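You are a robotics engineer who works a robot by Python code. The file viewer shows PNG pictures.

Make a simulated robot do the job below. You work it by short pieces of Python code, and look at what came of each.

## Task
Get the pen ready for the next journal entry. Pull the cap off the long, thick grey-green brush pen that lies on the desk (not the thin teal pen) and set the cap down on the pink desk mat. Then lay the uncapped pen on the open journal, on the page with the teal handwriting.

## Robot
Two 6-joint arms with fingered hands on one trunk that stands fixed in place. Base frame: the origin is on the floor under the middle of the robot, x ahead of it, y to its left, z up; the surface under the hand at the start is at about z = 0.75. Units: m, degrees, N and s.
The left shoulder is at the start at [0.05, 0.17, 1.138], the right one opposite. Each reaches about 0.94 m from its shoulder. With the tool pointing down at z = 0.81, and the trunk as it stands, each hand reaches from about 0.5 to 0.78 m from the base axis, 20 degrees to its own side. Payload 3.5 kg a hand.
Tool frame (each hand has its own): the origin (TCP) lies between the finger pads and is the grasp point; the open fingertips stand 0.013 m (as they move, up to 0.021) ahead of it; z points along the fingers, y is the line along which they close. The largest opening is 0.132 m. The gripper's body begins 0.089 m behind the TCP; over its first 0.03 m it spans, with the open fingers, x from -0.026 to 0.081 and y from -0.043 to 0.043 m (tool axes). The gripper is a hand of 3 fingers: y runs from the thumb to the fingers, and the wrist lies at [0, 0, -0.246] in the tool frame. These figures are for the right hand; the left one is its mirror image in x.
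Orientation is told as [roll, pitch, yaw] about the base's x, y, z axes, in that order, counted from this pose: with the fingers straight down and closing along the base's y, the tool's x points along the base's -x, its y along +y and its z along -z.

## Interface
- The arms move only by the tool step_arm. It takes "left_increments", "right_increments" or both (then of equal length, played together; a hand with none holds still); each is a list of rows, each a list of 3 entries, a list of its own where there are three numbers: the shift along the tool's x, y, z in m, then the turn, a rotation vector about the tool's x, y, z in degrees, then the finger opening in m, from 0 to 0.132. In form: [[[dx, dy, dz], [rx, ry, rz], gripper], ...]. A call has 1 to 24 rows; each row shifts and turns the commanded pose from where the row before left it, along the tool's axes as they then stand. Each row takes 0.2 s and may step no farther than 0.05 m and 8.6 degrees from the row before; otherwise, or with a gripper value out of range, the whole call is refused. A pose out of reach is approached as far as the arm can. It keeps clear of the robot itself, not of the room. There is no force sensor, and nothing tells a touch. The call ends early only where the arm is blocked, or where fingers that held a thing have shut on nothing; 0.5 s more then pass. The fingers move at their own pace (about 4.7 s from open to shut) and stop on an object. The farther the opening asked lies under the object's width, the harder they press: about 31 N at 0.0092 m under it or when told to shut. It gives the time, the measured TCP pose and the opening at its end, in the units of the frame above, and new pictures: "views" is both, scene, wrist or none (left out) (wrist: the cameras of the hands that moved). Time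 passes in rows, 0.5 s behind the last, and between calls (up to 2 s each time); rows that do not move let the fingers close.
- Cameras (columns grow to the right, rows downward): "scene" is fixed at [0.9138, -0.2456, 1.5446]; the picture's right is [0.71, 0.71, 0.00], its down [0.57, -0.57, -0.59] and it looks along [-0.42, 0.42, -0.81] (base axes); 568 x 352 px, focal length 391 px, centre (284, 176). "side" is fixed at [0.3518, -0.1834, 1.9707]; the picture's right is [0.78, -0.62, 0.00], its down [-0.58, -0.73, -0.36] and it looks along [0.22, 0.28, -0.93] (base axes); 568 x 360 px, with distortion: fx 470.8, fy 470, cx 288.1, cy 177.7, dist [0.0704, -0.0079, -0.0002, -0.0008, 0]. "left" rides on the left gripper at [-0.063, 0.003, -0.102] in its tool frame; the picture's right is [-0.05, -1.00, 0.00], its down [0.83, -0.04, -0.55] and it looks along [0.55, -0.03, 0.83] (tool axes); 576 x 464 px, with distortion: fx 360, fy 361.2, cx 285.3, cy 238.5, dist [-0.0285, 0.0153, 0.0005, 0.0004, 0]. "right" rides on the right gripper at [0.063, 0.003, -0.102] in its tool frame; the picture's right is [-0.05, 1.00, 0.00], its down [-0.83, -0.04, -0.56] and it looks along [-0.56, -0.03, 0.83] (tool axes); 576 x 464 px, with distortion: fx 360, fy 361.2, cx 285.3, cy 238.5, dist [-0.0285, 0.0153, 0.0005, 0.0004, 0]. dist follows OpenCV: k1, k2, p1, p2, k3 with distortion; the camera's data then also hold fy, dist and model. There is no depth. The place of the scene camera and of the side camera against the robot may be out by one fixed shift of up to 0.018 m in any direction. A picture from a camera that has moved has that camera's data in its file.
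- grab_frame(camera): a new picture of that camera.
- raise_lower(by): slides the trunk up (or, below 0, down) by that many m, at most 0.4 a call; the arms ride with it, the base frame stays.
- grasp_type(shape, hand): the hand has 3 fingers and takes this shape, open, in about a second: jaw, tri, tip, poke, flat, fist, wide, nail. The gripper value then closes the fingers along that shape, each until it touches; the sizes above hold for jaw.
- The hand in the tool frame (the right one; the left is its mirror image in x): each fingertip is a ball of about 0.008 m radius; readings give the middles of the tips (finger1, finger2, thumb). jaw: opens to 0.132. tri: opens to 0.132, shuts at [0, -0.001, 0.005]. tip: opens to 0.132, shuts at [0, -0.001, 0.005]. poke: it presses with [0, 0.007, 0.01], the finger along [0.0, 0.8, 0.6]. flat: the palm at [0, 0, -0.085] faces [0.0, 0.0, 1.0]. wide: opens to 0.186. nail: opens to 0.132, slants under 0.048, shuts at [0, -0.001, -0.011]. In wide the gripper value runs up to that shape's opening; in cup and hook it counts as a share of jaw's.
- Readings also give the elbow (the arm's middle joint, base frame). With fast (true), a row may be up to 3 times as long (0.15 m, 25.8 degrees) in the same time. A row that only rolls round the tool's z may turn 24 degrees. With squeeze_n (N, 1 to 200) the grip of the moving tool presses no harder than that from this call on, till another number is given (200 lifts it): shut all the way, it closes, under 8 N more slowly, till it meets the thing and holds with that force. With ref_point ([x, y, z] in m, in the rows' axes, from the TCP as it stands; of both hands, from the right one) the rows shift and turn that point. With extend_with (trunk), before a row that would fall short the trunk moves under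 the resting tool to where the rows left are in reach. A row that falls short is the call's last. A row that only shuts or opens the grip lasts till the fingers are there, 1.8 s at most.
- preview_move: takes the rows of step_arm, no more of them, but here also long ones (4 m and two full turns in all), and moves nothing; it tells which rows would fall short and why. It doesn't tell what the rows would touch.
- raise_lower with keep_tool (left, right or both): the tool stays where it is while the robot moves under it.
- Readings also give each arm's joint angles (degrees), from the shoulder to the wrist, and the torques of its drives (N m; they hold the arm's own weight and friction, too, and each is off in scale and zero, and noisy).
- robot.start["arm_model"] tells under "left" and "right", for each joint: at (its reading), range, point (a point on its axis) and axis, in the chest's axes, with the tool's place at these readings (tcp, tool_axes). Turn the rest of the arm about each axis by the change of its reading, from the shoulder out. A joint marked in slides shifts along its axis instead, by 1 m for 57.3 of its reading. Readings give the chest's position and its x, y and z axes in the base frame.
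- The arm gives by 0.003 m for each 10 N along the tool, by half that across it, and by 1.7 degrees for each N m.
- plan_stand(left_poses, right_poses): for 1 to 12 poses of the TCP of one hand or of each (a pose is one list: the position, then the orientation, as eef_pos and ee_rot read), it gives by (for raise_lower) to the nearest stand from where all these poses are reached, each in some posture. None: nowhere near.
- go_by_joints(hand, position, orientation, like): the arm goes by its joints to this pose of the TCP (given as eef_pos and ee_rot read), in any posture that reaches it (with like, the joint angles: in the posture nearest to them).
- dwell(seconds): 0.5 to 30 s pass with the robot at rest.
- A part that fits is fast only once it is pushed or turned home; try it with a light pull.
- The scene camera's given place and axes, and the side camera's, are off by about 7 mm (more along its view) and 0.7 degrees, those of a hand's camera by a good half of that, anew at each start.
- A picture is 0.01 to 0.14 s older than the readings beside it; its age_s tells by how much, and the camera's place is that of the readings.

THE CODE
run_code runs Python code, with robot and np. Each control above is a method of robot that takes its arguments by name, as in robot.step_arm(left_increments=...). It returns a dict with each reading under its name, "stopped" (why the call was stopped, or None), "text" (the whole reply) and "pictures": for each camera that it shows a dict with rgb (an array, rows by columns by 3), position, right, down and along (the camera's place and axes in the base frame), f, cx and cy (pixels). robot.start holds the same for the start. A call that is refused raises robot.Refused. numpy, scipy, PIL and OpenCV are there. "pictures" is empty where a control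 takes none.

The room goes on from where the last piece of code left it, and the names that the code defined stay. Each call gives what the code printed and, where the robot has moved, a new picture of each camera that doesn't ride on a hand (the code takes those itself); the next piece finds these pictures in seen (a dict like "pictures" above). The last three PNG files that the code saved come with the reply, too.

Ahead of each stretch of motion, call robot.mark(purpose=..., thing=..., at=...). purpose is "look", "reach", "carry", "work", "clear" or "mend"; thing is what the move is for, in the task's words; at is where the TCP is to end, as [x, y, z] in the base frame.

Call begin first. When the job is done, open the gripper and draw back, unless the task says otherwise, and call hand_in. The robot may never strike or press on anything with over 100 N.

Request:
begin()

```text
The code runs in /workdir/runs/start0.
clock: 0.0
left_eef_pos: [0.5295, 0.4109, 1.042]
left_ee_rot: [0.0, 0.1, -0.1]
left_finger_gap: 0.1317
left_shape: jaw
left_fingertips: [[-0.0117, 0.0737, 0.0046], [0.0131, 0.0744, 0.0049], [-0.0006, -0.0753, 0.0034]]
left_joint angles: [26.7, 105.8, 0.0, 7.9, 0.0, -105.8, 63.3]
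left_joint torques: [0.15, 12.85, 0.58, 5.62, -0.06, -0.01, -0.05]
left_elbow: [0.4434, 0.3685, 1.2634]
right_eef_pos: [0.5766, -0.0976, 0.9736]
right_ee_rot: [0.0, 0.1, 0.0]
right_finger_gap: 0.1318
right_shape: jaw
right_fingertips: [[0.0115, 0.0738, 0.0046], [-0.0117, 0.0744, 0.0051], [0.0008, -0.0761, 0.0042]]
right_joint angles: [-7.8, 99.1, 0.0, 6.7, 0.0, -99.1, -82.2]
right_joint torques: [0.72, 14.1, 1.0, 4.35, -0.04, -0.17, 0.05]
right_elbow: [0.4779, -0.1129, 1.2075]
trunk travel left (down, up): [-0.623, 0.087]
chest position: [0.0009, 0.0003, 1.1381]
chest axes: [[1.0, 0.0, -0.0009], [0.0, 1.0, -0.0004], [0.0009, 0.0004, 1.0]]
at 0 s; pictures: scene, side
```

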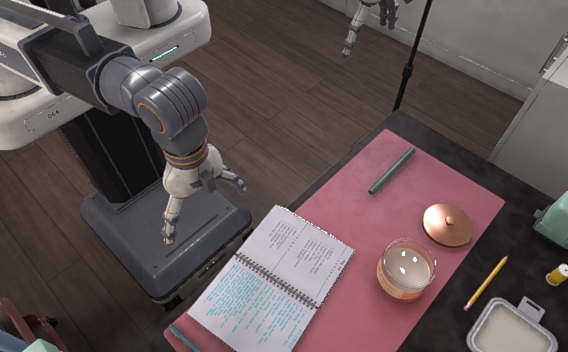

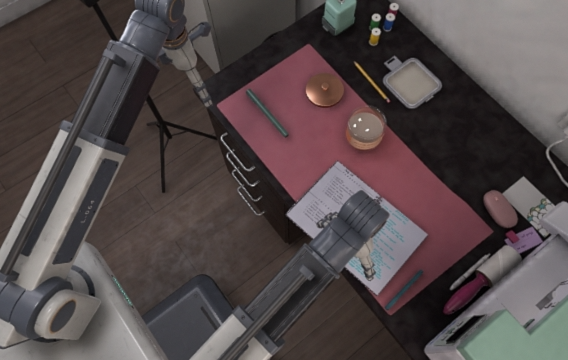

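```python
import numpy as np, cv2
from PIL import Image
print(robot.start.keys())
P={}
for c in ['scene','side','left','right']:
    r=robot.grab_frame(camera=c)
    p=r['pictures'][c]; P[c]=p
    print(c,{k:v for k,v in p.items() if k!='rgb'})
def up(p,name,s=3,box=None):
    im=Image.fromarray(p['rgb'])
    if box: im=im.crop(box)
    im.resize((int(im.width*s),int(im.height*s)),Image.BICUBIC).save(name)
up(P['scene'],'a.png',3); up(P['side'],'b.png',3)
Image.fromarray(np.hstack([P['left']['rgb'],P['right']['rgb']])).save('c.png')
print(robot.start['arm_model'])
```

```text
dict_keys(['stopped', 'text', 'clock', 'left_eef_pos', 'left_ee_rot', 'left_finger_gap', 'left_shape', 'left_fingertips', 'left_joint angles', 'left_joint torques', 'left_elbow', 'right_eef_pos', 'right_ee_rot', 'right_finger_gap', 'right_shape', 'right_fingertips', 'right_joint angles', 'right_joint torques', 'right_elbow', 'trunk travel left (down, up)', 'chest position', 'chest axes', 'pictures', 'arm_model'])
scene {'position': array([ 0.9138, -0.2456,  1.5446]), 'right': array([0.7083, 0.7059, 0.    ]), 'down': array([ 0.5696, -0.5715, -0.5906]), 'along': array([-0.417 ,  0.4183, -0.8069]), 'f': 390.6, 'cx': 284.0, 'cy': 176.0, 'age_s': 0.032}
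side {'position': array([ 0.3518, -0.1834,  1.9707]), 'right': array([ 0.7847, -0.6199,  0.    ]), 'down': array([-0.5794, -0.7334, -0.3556]), 'along': array([ 0.2204,  0.279 , -0.9347]), 'f': 470.8, 'cx': 288.1, 'cy': 177.7, 'fy': 470.0, 'dist': array([ 0.0704, -0.0079, -0.0002, -0.0008,  0.    ]), 'model': 'radial', 'age_s': 0.043}
left {'position': array([0.5942, 0.4146, 1.143 ]), 'right': array([ 5.190e-02, -9.987e-01,  1.000e-04]), 'down': array([-0.8302, -0.0432,  0.5558]), 'along': array([-0.555 , -0.029 , -0.8313]), 'f': 360.0, 'cx': 285.3, 'cy': 238.5, 'fy': 361.2, 'dist': array([-0.0285,  0.0153,  0.0005,  0.0004,  0.    ]), 'model': 'radial', 'age_s': 0.032}
right {'position': array([ 0.5132, -0.0939,  1.0755]), 'right': array([ 0.0527,  0.9986, -0.0022]), 'down': array([ 0.8314, -0.0426,  0.554 ]), 'along': array([ 0.5531, -0.0311, -0.8325]), 'f': 360.0, 'cx': 285.3, 'cy': 238.5, 'fy': 361.2, 'dist': array([-0.0285,  0.0153,  0.0005,  0.0004,  0.    ]), 'model': 'radial', 'age_s': 0.037}
{'left': {'at': [26.67, 105.82, 0.0, 7.85, 0.0, -105.83, 63.33], 'range': [[-107.0, 107.0], [38.0, 138.0], [0.0, 0.0], [0.0, 16.0], [-164.0, 164.0], [-115.0, 115.0], [-172.0, 172.0]], 'point': [[0.0491, 0.1696, -0.1291], [0.0489, 0.1696, 0.0009], [0.3068, 0.2991, 0.083], [0.4418, 0.3669, 0.1259], [0.4418, 0.3669, 0.1259], [0.5277, 0.4101, 0.1533], [0.5278, 0.4101, 0.0883]], 'axis': [[-0.0009, -0.0004, 1.0], [0.4489, -0.8936, 0.0001], [0.0, 0.0, 0.0], [0.8595, 0.4318, 0.2736], [-0.8595, -0.4318, -0.2736], [0.4489, -0.8936, 0.0], [-0.0009, -0.0004, 1.0]], 'slides': [False, False, False, True, False, False, False], 'tcp': [0.5279, 0.4102, -0.093], 'tool_axes': [[-1.0, 0.0, -0.0009], [0.0, 1.0, 0.0004], [0.0009, 0.0004, -1.0]]}, 'right': {'at': [-7.78, 99.06, 0.0, 6.7, 0.0, -99.06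, -82.22], 'range': [[-107.0, 107.0], [38.0, 138.0], [0.0, 0.0], [0.0, 16.0], [-164.0, 164.0], [-115.0, 115.0], [-172.0, 172.0]], 'point': [[0.0491, -0.1704, -0.1293], [0.0489, -0.1704, 0.0007], [0.3424, -0.1304, 0.0482], [0.4765, -0.1121, 0.0699], [0.4765, -0.1121, 0.0699], [0.5743, -0.0987, 0.0858], [0.5744, -0.0987, 0.0208]], 'axis': [[0.0009, 0.0004, -1.0], [0.1353, -0.9908, -0.0003], [0.0, 0.0, 0.0], [0.9783, 0.1335, 0.1584], [0.9783, 0.1335, 0.1584], [0.1353, -0.9908, -0.0003], [0.0009, 0.0004, -1.0]], 'slides': [False, False, False, True, False, False, False], 'tcp': [0.5745, -0.0986, -0.1606], 'tool_axes': [[-1.0, 0.0001, -0.0009], [0.0001, 1.0, 0.0004], [0.0009, 0.0004, -1.0]]}}
at 0 s; pictures: a.png, b.png, c.png
```

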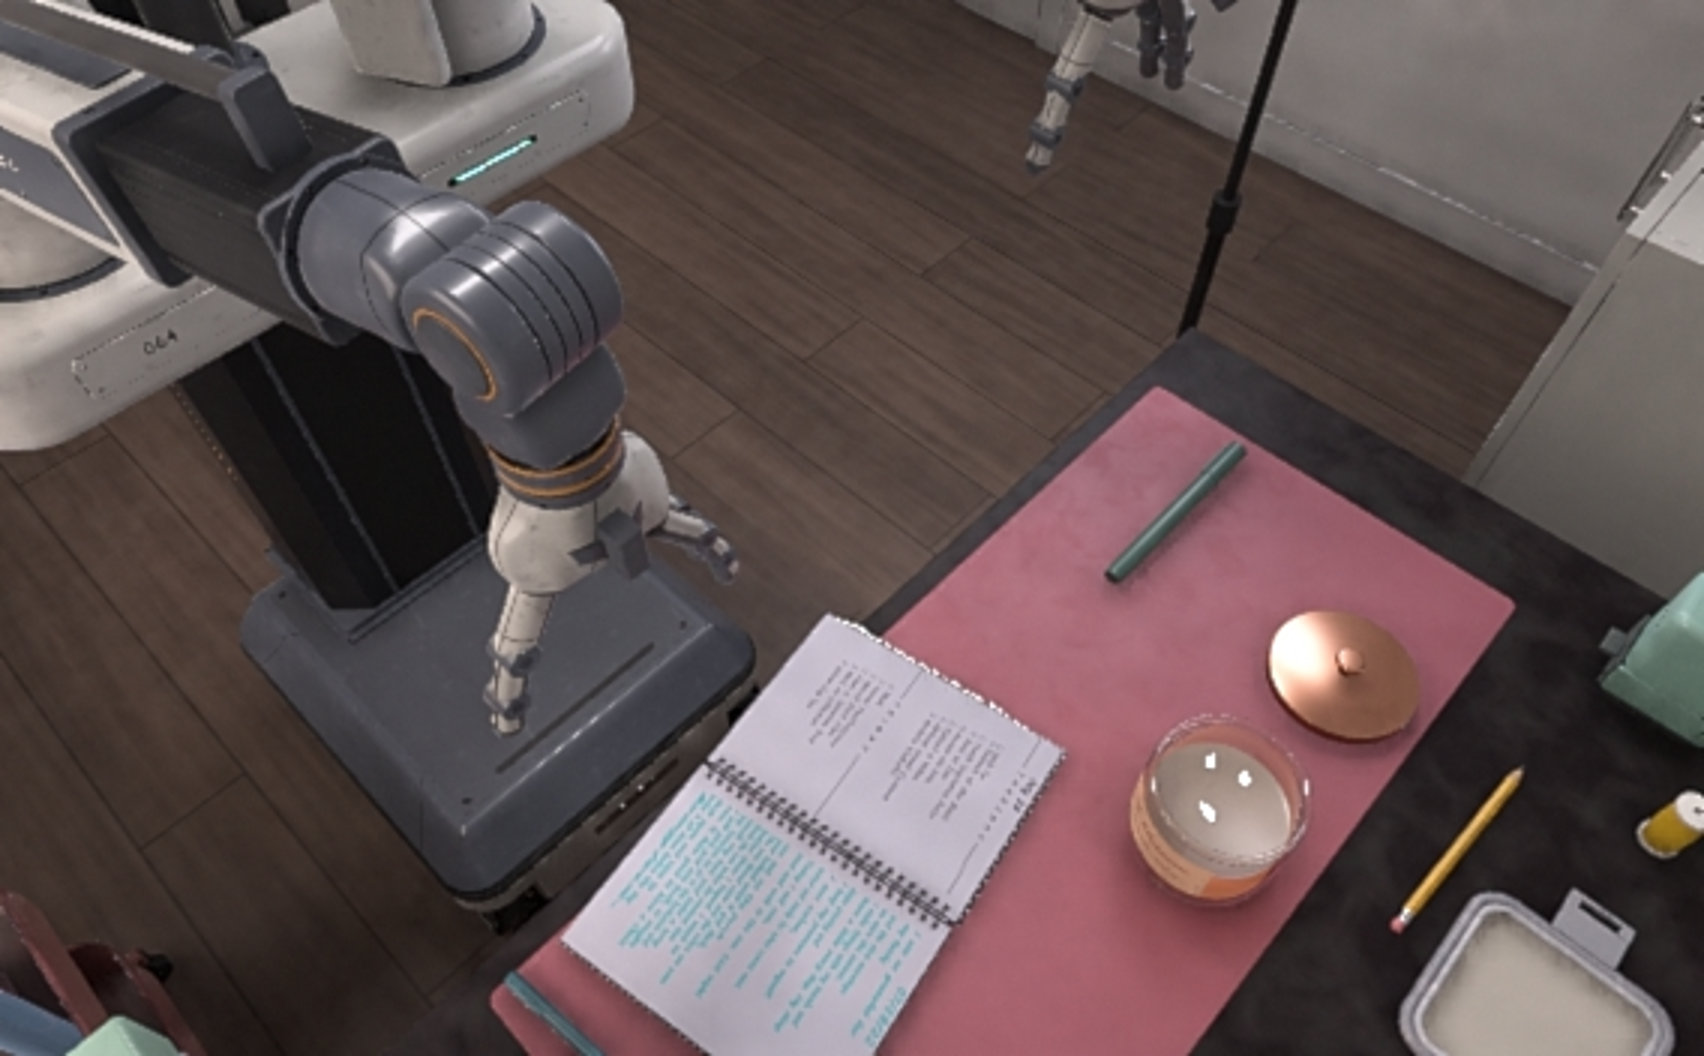

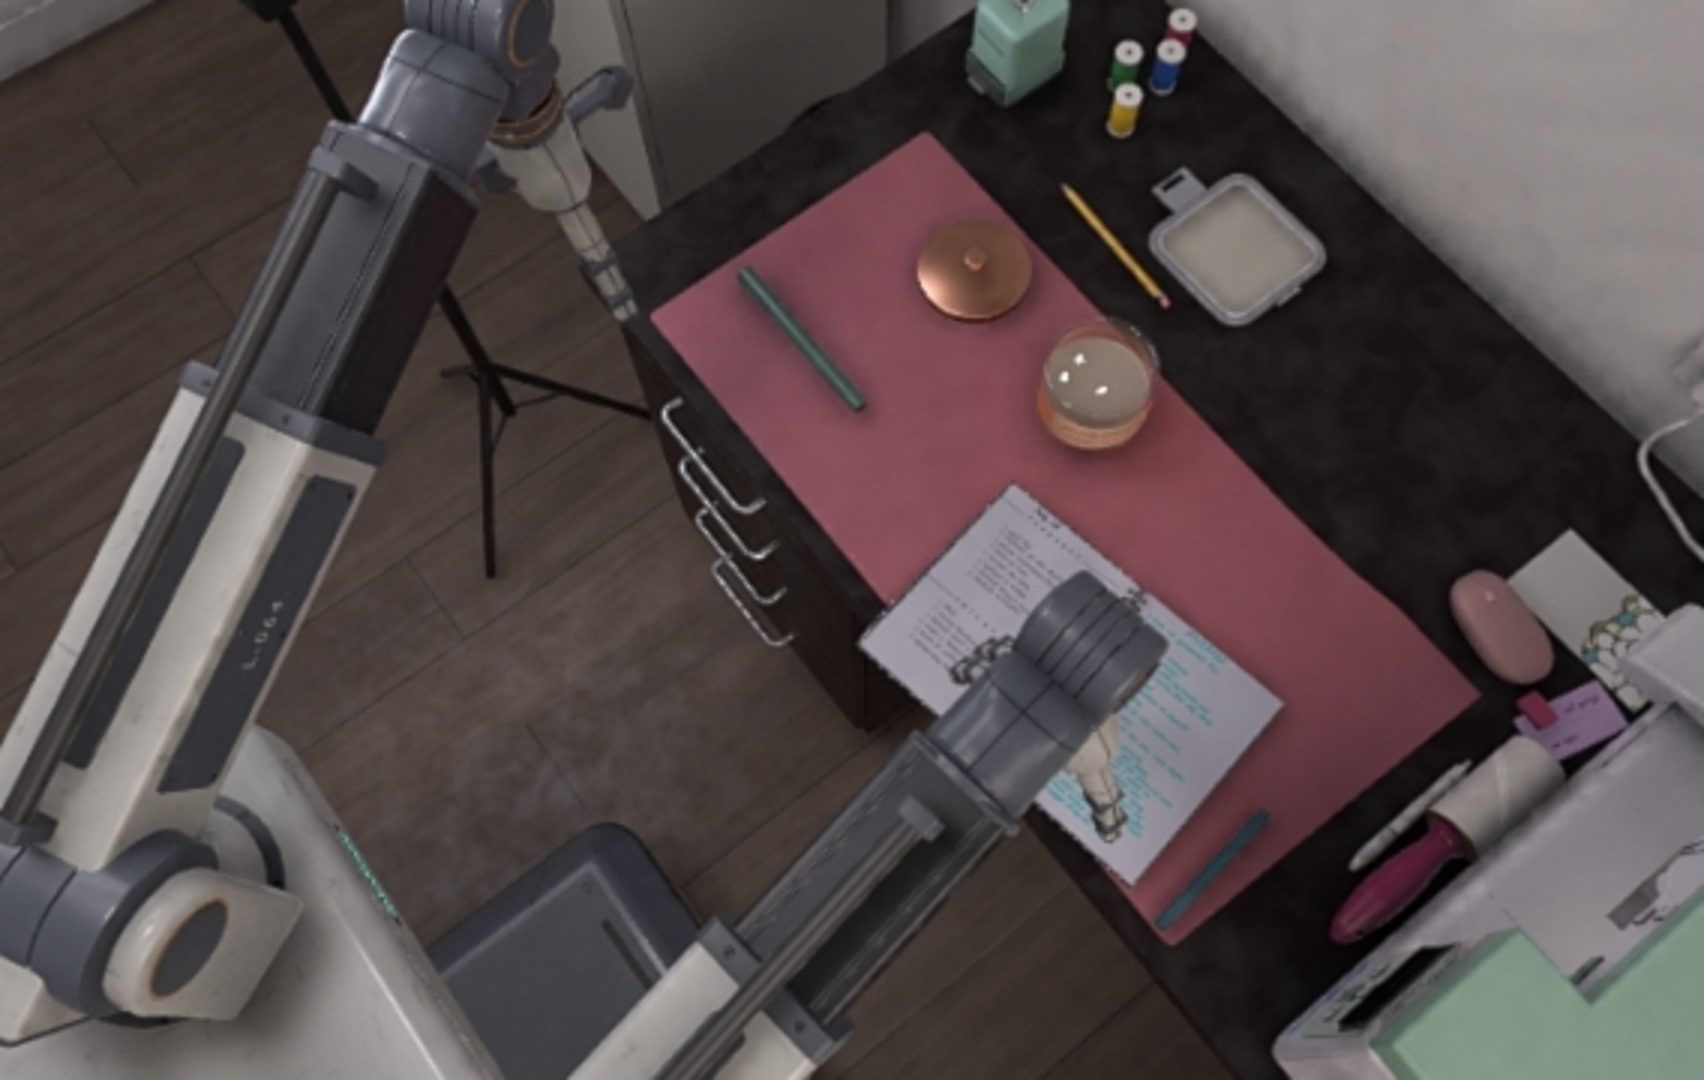

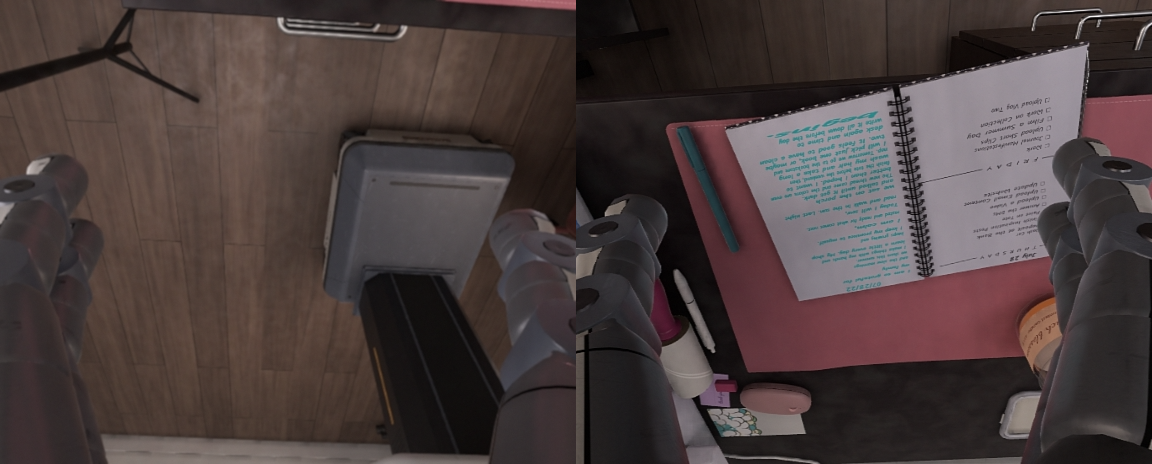

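```python
def avg(c,n=8):
    ims=[]
    for i in range(n):
        p=robot.grab_frame(camera=c)['pictures'][c]; ims.append(p['rgb'].astype(float))
    p=dict(p); p['rgb']=np.mean(ims,0).round().astype(np.uint8); return p
S=avg('scene'); D=avg('side')
def upz(p,name,s,box,g=1.0):
    a=p['rgb'][box[1]:box[3],box[0]:box[2]].astype(float)
    a=(255*(a/255)**(1/g)).astype(np.uint8)
    Image.fromarray(cv2.resize(a,None,fx=s,fy=s,interpolation=cv2.INTER_CUBIC)).save(name)
upz(S,'a.png',14,(355,135,430,205),1.3); upz(D,'b.png',14,(235,80,300,145),1.3)
```

```text
at 0 s; pictures: a.png, b.png
```

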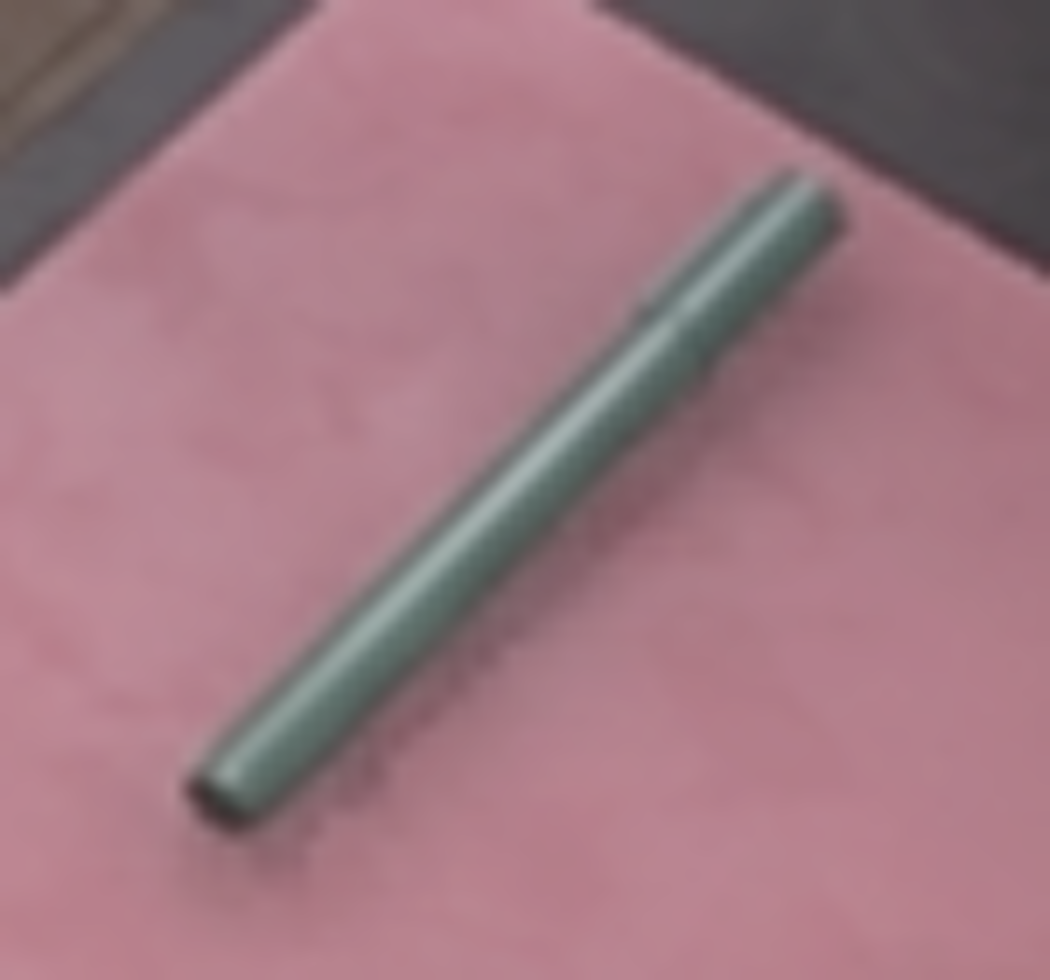

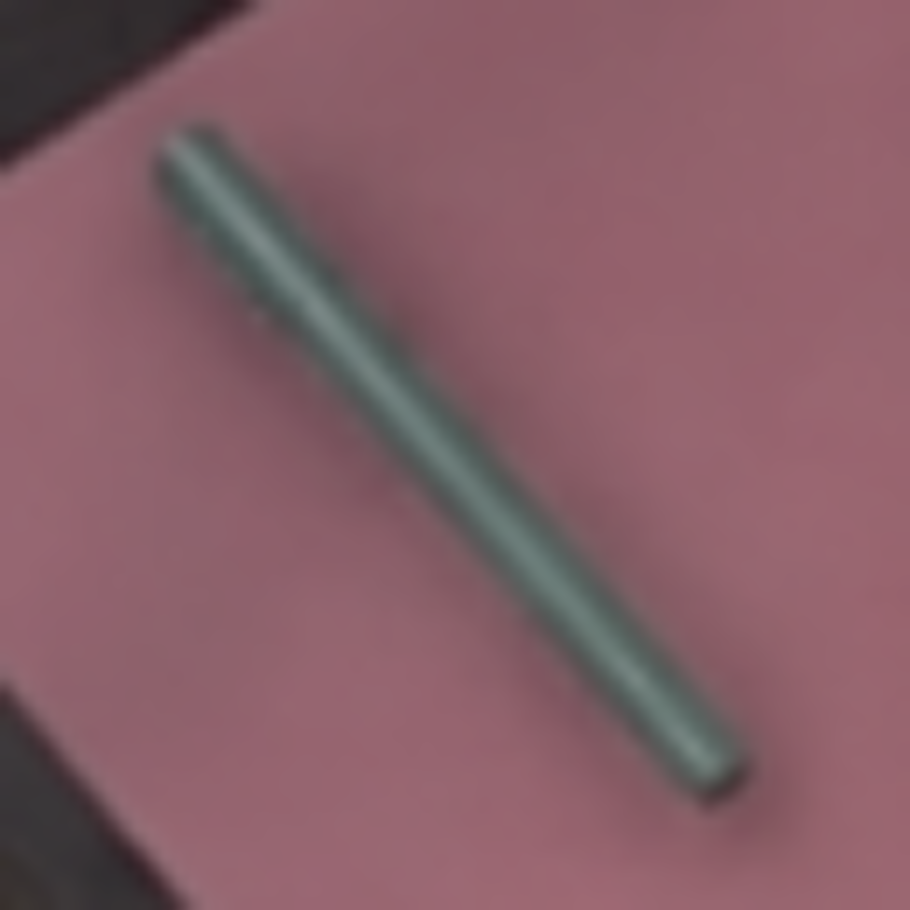

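```python
from scipy.spatial.transform import Rotation as Rot
def ray(p,u,v):
    K=np.array([[p['f'],0,p['cx']],[0,p.get('fy',p['f']),p['cy']],[0,0,1]])
    d=np.array(p.get('dist',np.zeros(5)),float)
    x,y=cv2.undistortPoints(np.array([[[u,v]]],float),K,d)[0,0]
    r=p['right']*x+p['down']*y+p['along']; return np.array(p['position']),r/np.linalg.norm(r)
def onz(p,u,v,z):
    o,r=ray(p,u,v); return o+r*(z-o[2])/r[2]
def tri(obs):
    A=np.zeros((3,3));b=np.zeros(3);R=[]
    for p,u,v in obs:
        o,r=ray(p,u,v);M=np.eye(3)-np.outer(r,r);A+=M;b+=M@o;R.append((o,M))
    X=np.linalg.solve(A,b); return X,[np.linalg.norm(M@(X-o)) for o,M in R]
def proj(p,X):
    X=np.atleast_2d(X)-p['position']
    c=np.stack([X@p['right'],X@p['down'],X@p['along']],1)
    K=np.array([[p['f'],0,p['cx']],[0,p.get('fy',p['f']),p['cy']],[0,0,1]])
    return cv2.projectPoints(c,np.zeros(3),np.zeros(3),K,np.array(p.get('dist',np.zeros(5)),float))[0][:,0]
np.set_printoptions(precision=4,suppress=True)
def zz(box,s,x,y): return box[0]+(x+.5)/s-.5, box[1]+(y+.5)/s-.5
bs=(355,135);bd=(235,80)
pts={'capend':(zz(bs,14,815,198),zz(bd,14,183,145)),'seam':(zz(bs,14,675,342),zz(bd,14,305,300)),'butt':(zz(bs,14,218,805),zz(bd,14,720,782)),
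'matNL':((1158/3,387/3),(651/3,317/3)),'matFL':((1516/3,605/3),(927/3,130/3)),'matNR':((490/3,997/3),(1171/3,947/3)),
'jNL':((829/3,615/3),(861/3,642/3)),'jFL':((1063/3,752/3),(1014/3,485/3)),'jNR':((563/3,941/3),(1131/3,884/3)),'knob':((1350/3,659/3),(974/3,259/3)),'eraser':((1397/3,927/3),(1166/3,304/3))}
for k,(a,b) in pts.items():
    X,e=tri([(S,*a),(D,*b)]); print(k,X,np.round(e,4),onz(S,*a,.755),onz(D,*b,.755))
Rr=avg('right',4); Lf=avg('left',4)
upz(Rr,'a.png',3,(0,0,576,464),1.3); upz(Lf,'b.png',2,(0,0,576,464),1.3)
```

```text
capend [0.6986 0.44   0.7976] [0.0096 0.0096] [0.6834 0.467  0.755 ] [0.7172 0.4727 0.755 ]
seam [0.6984 0.3988 0.7924] [0.0093 0.0093] [0.6848 0.4194 0.755 ] [0.715  0.4269 0.755 ]
butt [0.6999 0.2641 0.7884] [0.0081 0.0081] [0.6882 0.2773 0.755 ] [0.714 0.285 0.755]
matNL [0.6045 0.461  0.7822] [0.0091 0.0091] [0.5913 0.4749 0.755 ] [0.6153 0.4853 0.755 ]
matFL [0.9375 0.4577 0.7938] [0.0086 0.0086] [0.9341 0.4833 0.755 ] [0.9639 0.4875 0.755 ]
matNR [ 0.6085 -0.2647  0.7631] [0.0022 0.0022] [ 0.6051 -0.2672  0.755 ] [ 0.6103 -0.263   0.755 ]
jNL [0.565  0.0873 0.7786] [0.0067 0.0067] [0.5531 0.0904 0.755 ] [0.5714 0.0994 0.755 ]
jFL [0.7656 0.1192 0.7842] [0.0041 0.0041] [0.7588 0.1288 0.755 ] [0.7778 0.1307 0.755 ]
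jNR [ 0.6152 -0.2092  0.7684] [0.0037 0.0037] [ 0.6097 -0.2123  0.755 ] [ 0.6186 -0.2057  0.755 ]
knob [0.8728 0.3087 0.8148] [0.0064 0.0064] [0.8665 0.3463 0.755 ] [0.9043 0.3405 0.755 ]
eraser [0.9949 0.1699 0.793 ] [0.0038 0.0038] [0.9971 0.1868 0.755 ] [1.0184 0.1849 0.755 ]
at 0 s; pictures: a.png, b.png
```

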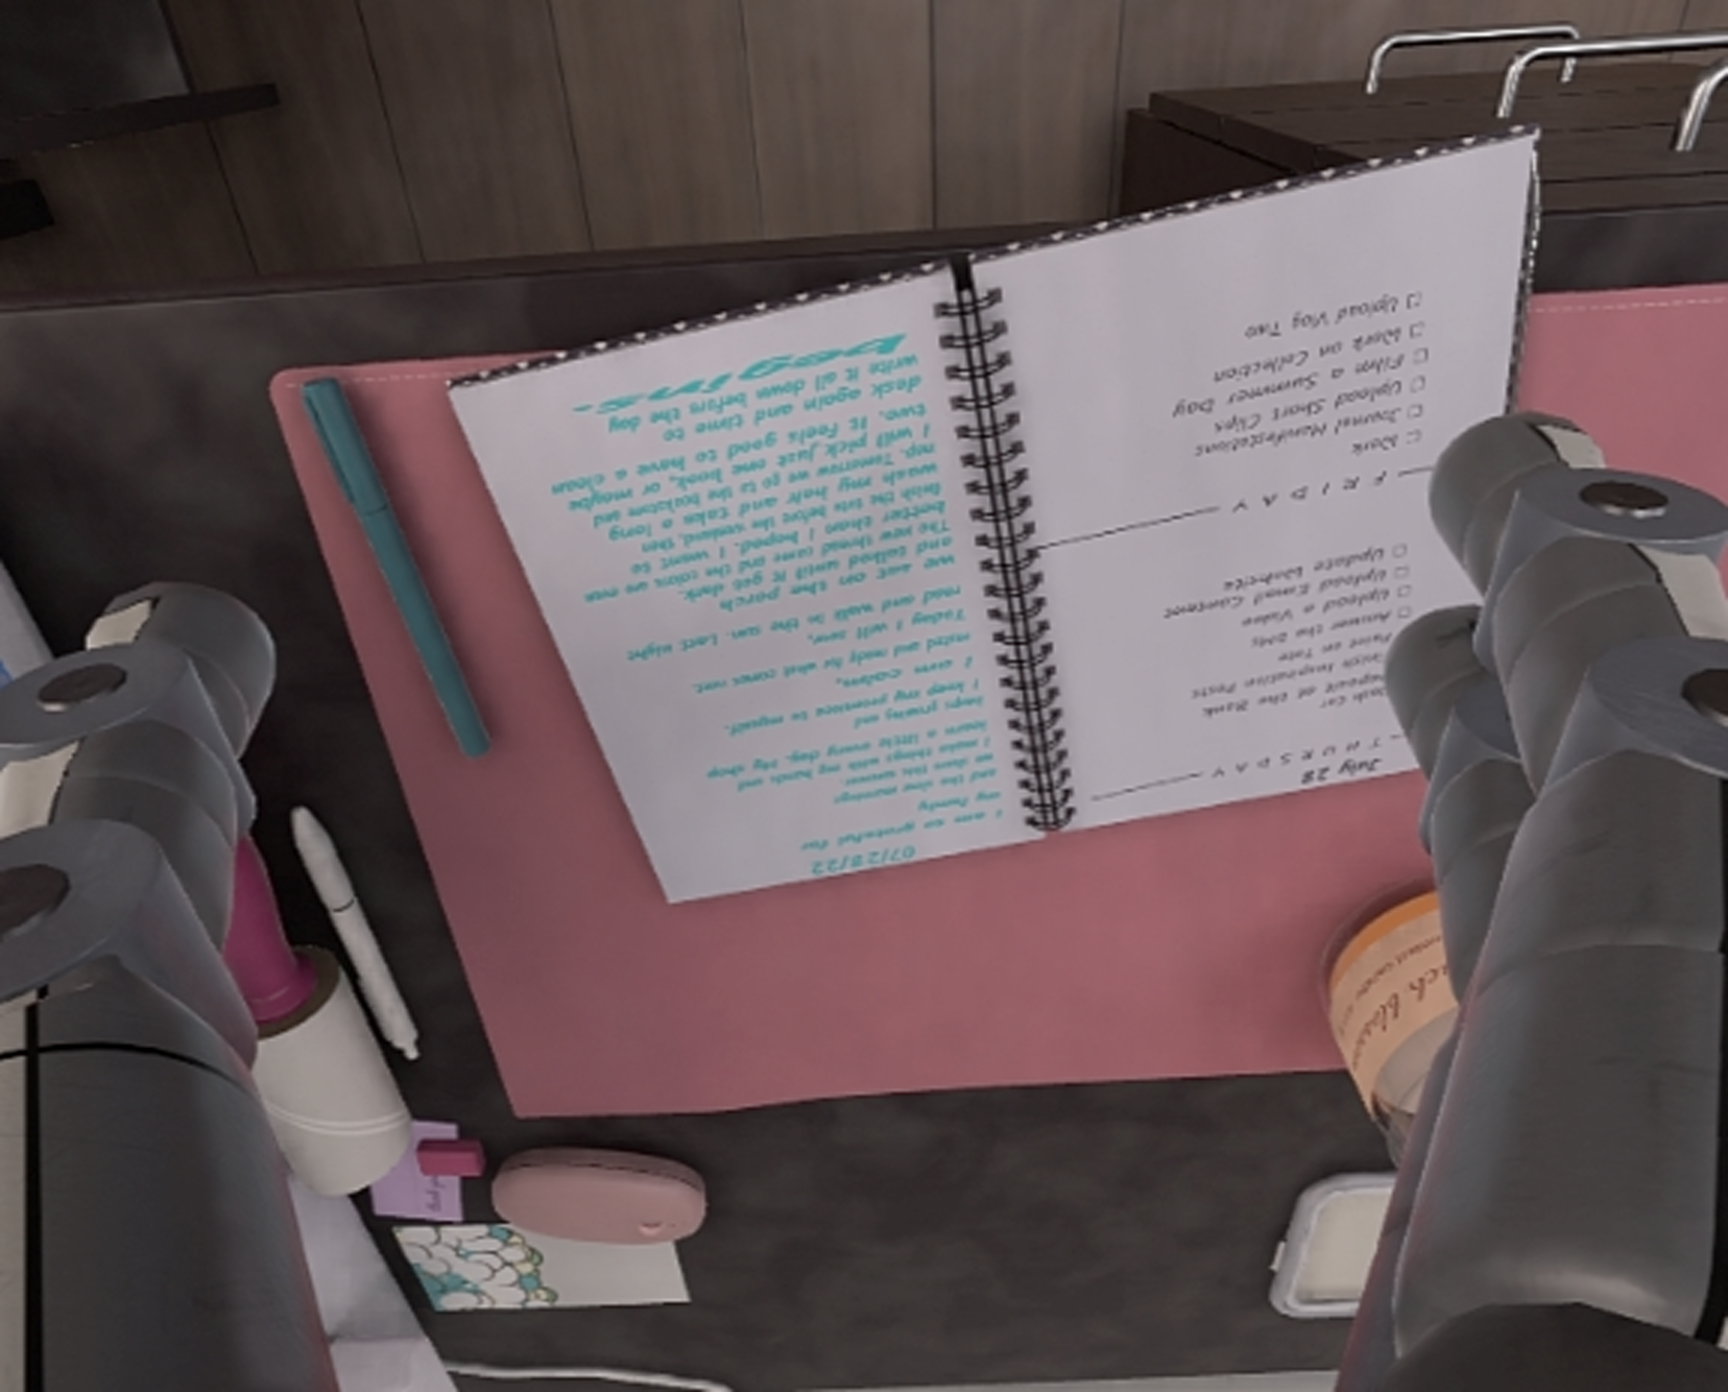

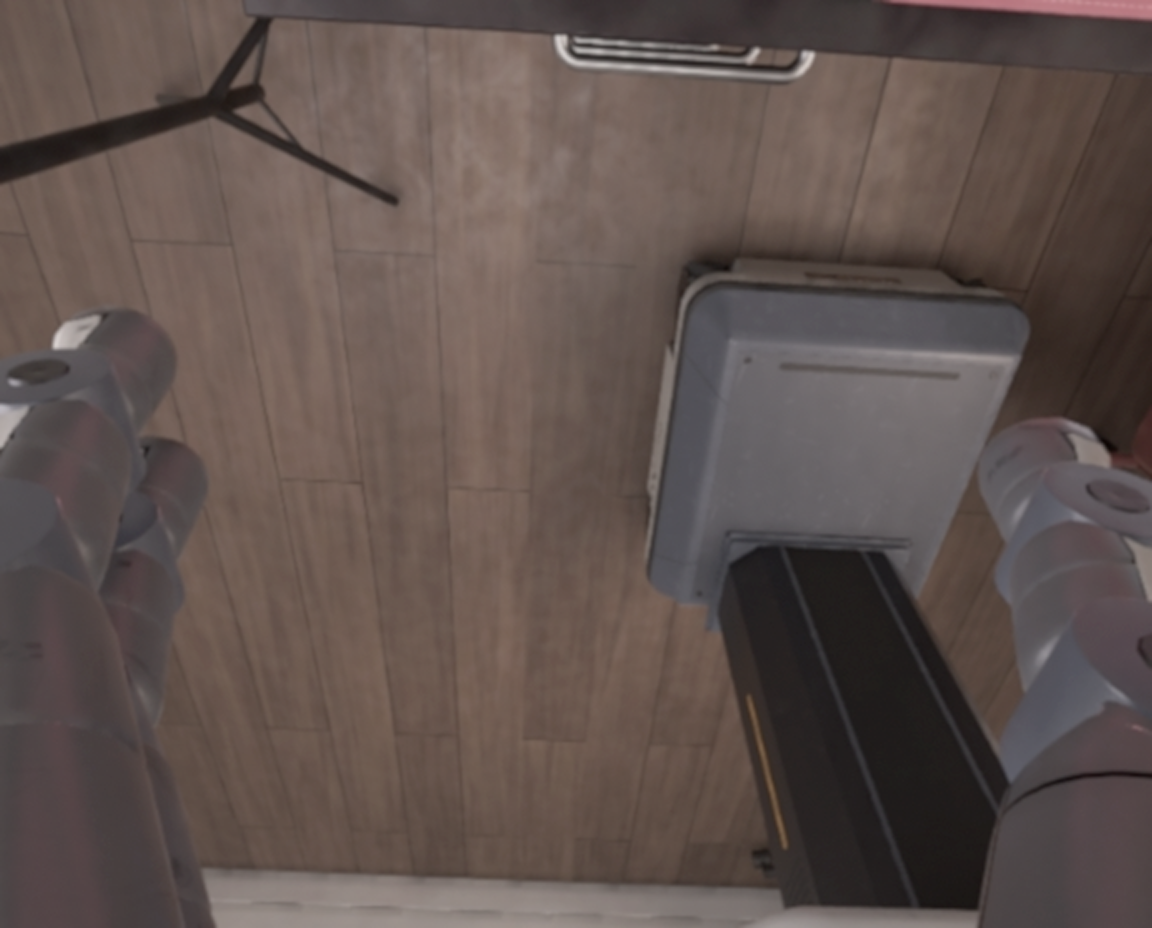

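```python
R0=np.diag([-1.,1,-1])
def Rof(rpy): return Rot.from_euler('xyz',rpy,degrees=True).as_matrix()@R0
def rpyof(R): return Rot.from_matrix(R@R0.T).as_euler('xyz',degrees=True)
st=robot.start
def tipsW(r,h): return np.array(r[h+'_eef_pos'])+np.array(r[h+'_fingertips'])@Rof(r[h+'_ee_rot']).T
def crop(p,c,hw,s,marks=(),g=1.3):
    x0,y0=int(round(c[0]))-hw,int(round(c[1]))-hw
    a=cv2.copyMakeBorder(p['rgb'],100,100,100,100,cv2.BORDER_CONSTANT)[y0+100:y0+100+2*hw,x0+100:x0+100+2*hw].astype(float)
    a=cv2.resize((255*(a/255)**(1/g)).astype(np.uint8),None,fx=s,fy=s,interpolation=cv2.INTER_CUBIC)
    for m in marks:
        cv2.circle(a,(int((m[0]-x0+.5)*s),int((m[1]-y0+.5)*s)),3,(0,255,0),-1)
    cv2.putText(a,f'{x0},{y0}',(3,15),0,.5,(255,255,0),1)
    return a
t=[]
for p in (S,D):
    row=[]
    for h in ('right','left'):
        uv=proj(p,tipsW(st,h)); print(h,uv)
        row.append(crop(p,uv[2],20,10,uv)); row.append(crop(p,uv[:2].mean(0),20,10,uv))
    t.append(np.hstack(row))
Image.fromarray(np.vstack(t)).save('a.png')
Image.fromarray(np.hstack([crop(S,(195,170),70,6,proj(S,np.array([Rr['position'],[0.64,-0.094,1.0755],[0.5766,-0.0976,1.22]]))),crop(D,(180,50),70,6,proj(D,np.array([Lf['position']])))])).save('b.png')
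```

```text
right [[233.7335 184.0912]
 [242.5738 191.6238]
 [167.9819 241.2437]]
left [[396.9582  27.8932]
 [388.0097  23.3344]
 [350.6171  54.7264]]
right [[319.4735 230.6   ]
 [327.4272 224.0702]
 [369.3772 282.4881]]
left [[173.5524  62.324 ]
 [164.353   67.7826]
 [206.6055 109.5552]]
at 0 s; pictures: a.png, b.png
```

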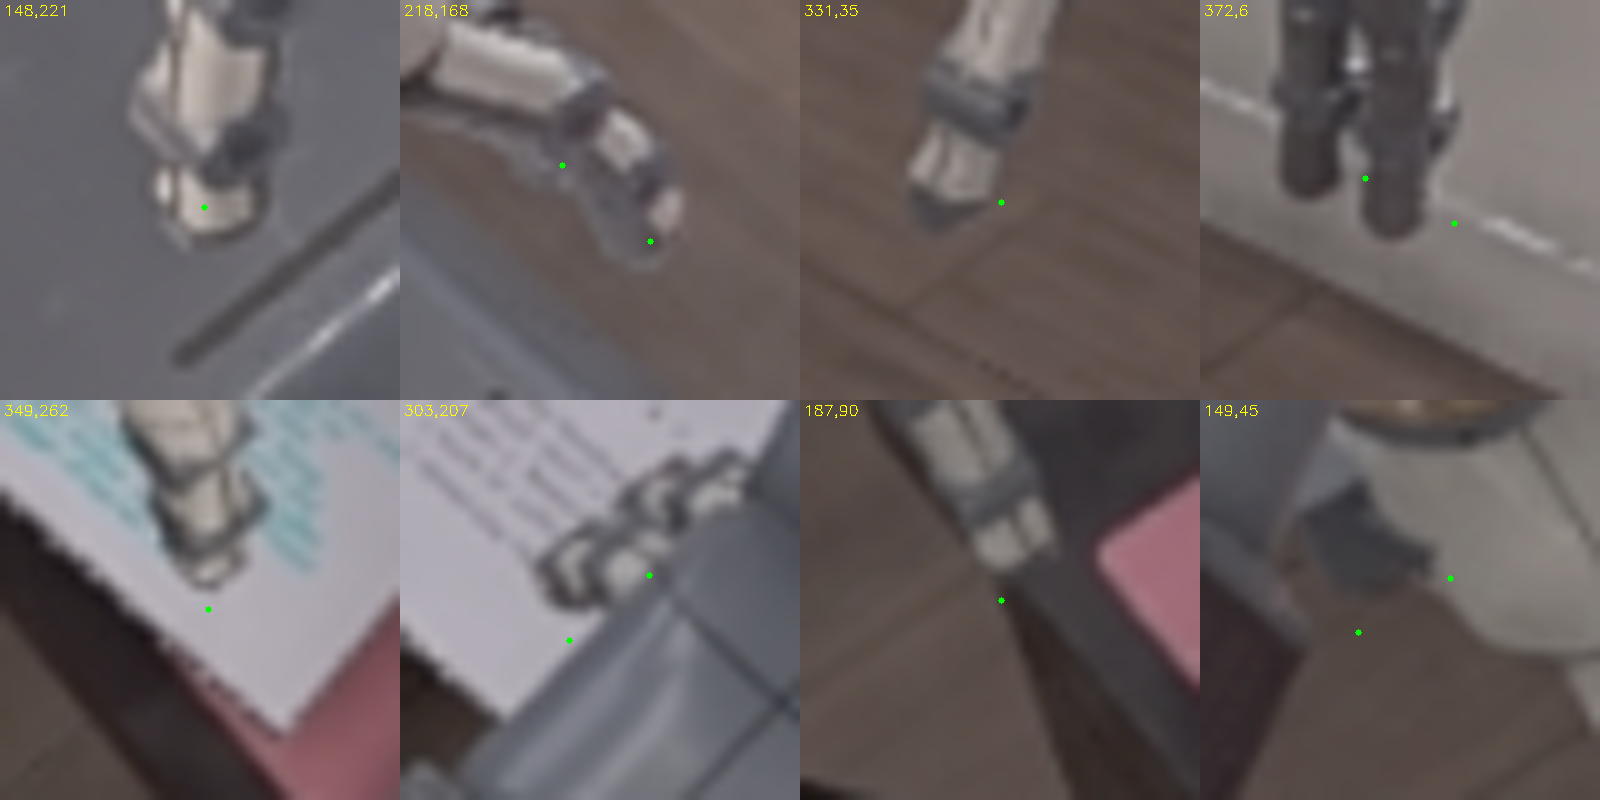

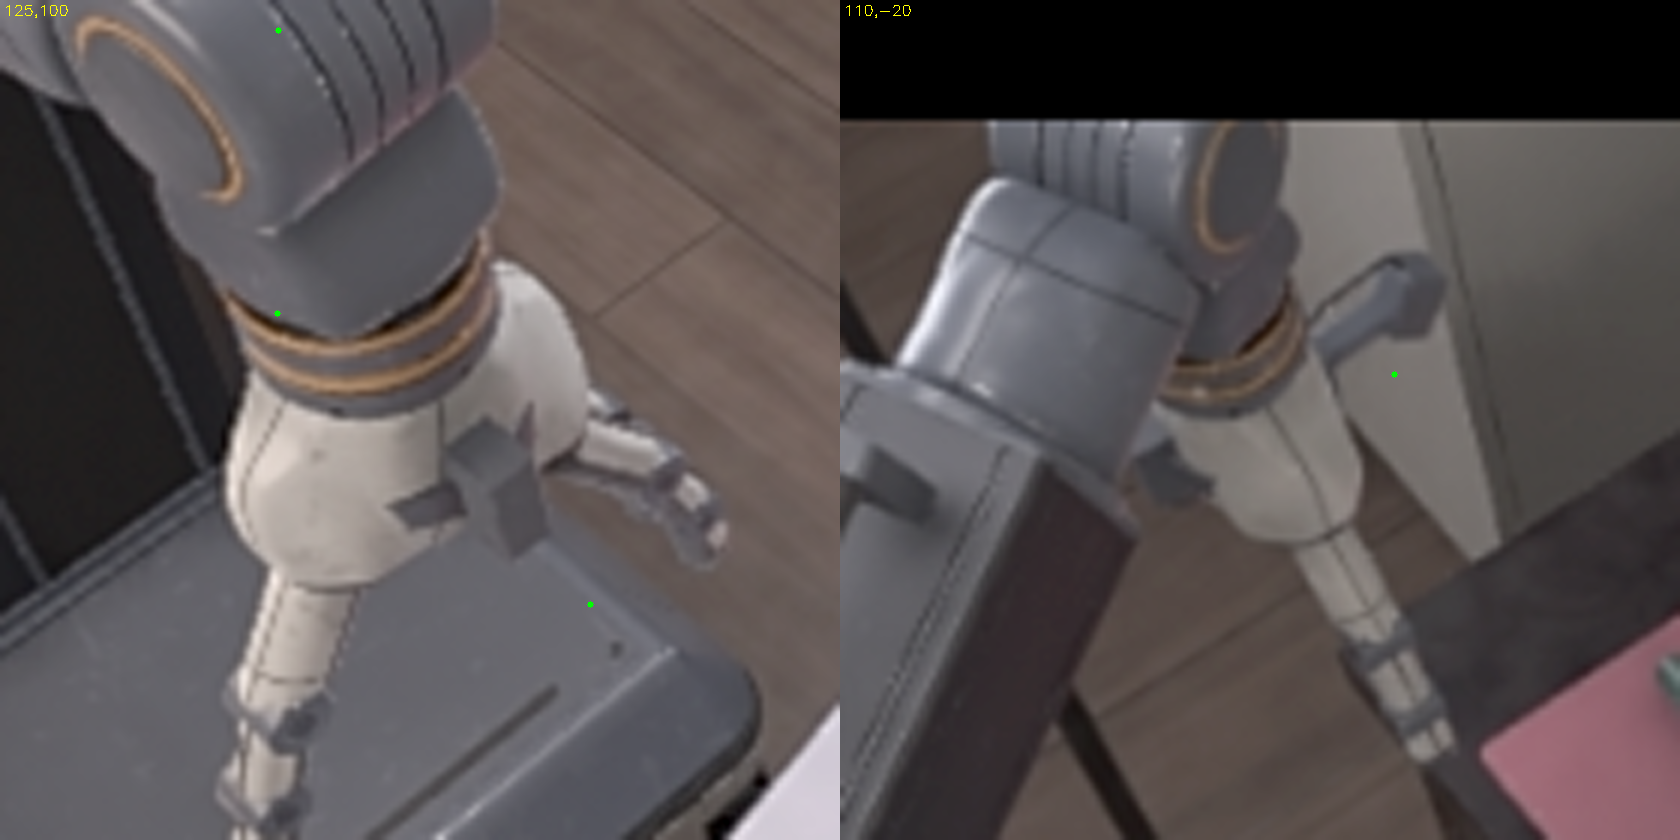

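```python
cams={'S':S,'D':D,'R':Rr,'L':Lf}
def d3(x,y,s=3): return ((x+.5)/s-.5,(y+.5)/s-.5)
obs={
'matNL':{'S':d3(1158,385),'D':d3(650,317)},
'matFL':{'S':d3(1517,605),'D':d3(927,129)},
'matNR':{'S':d3(488,997),'D':d3(1171,948),'R':d3(265,369)},
'matFR':{'D':d3(1481,694),'R':d3(517,1118)},
'jNL':{'S':d3(829,615),'D':d3(861,642),'R':d3(1533,137)},
'jFL':{'S':d3(1061,752),'D':d3(1014,485)},
'jNR':{'S':d3(563,941),'D':d3(1131,884),'R':d3(448,390)},
'jFR':{'D':d3(1283,705),'R':d3(669,903)},
'knob':{'S':d3(1350,659),'D':d3(974,259)},
'eraser':{'S':d3(1397,927),'D':d3(1166,304)},
'ptip':{'S':d3(1522,767),'D':d3(1062,184)},
'tealN':{'S':d3(511,976),'D':d3(1162,923),'R':d3(318,384)},
'tealF':{'D':d3(1265,815),'R':d3(478,750)},
'deskNL':{'S':d3(1193,327),'D':d3(607,247),'L':d3(245,14,2)},
'capend':{'S':pts['capend'][0],'D':pts['capend'][1]},
'seam':{'S':pts['seam'][0],'D':pts['seam'][1]},
'butt':{'S':pts['butt'][0],'D':pts['butt'][1]},
}
tiles=[]
for k,o in obs.items():
    for c,uv in o.items():
        a=crop(cams[c],uv,10,10,[uv]); cv2.putText(a,k+c,(3,190),0,.6,(255,255,0),1); tiles.append(a)
while len(tiles)%8: tiles.append(np.zeros_like(tiles[0]))
Image.fromarray(np.vstack([np.hstack(tiles[i:i+8]) for i in range(0,len(tiles),8)])).save('a.png')
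t=[]
for p,h in ((Rr,'right'),(Lf,'left')):
    uv=proj(p,tipsW(st,h)); print(h,uv)
    t.append(np.hstack([crop(p,u,50,5,[u],1.6) for u in uv]))
Image.fromarray(np.vstack(t)).save('b.png')
```

```text
right [[511.3975 180.045 ]
 [493.4446 238.923 ]
 [ 68.7299 229.0357]]
left [[ 60.4575 183.2019]
 [ 78.8053 245.7402]
 [501.6885 234.8792]]
at 0 s; pictures: a.png, b.png
```

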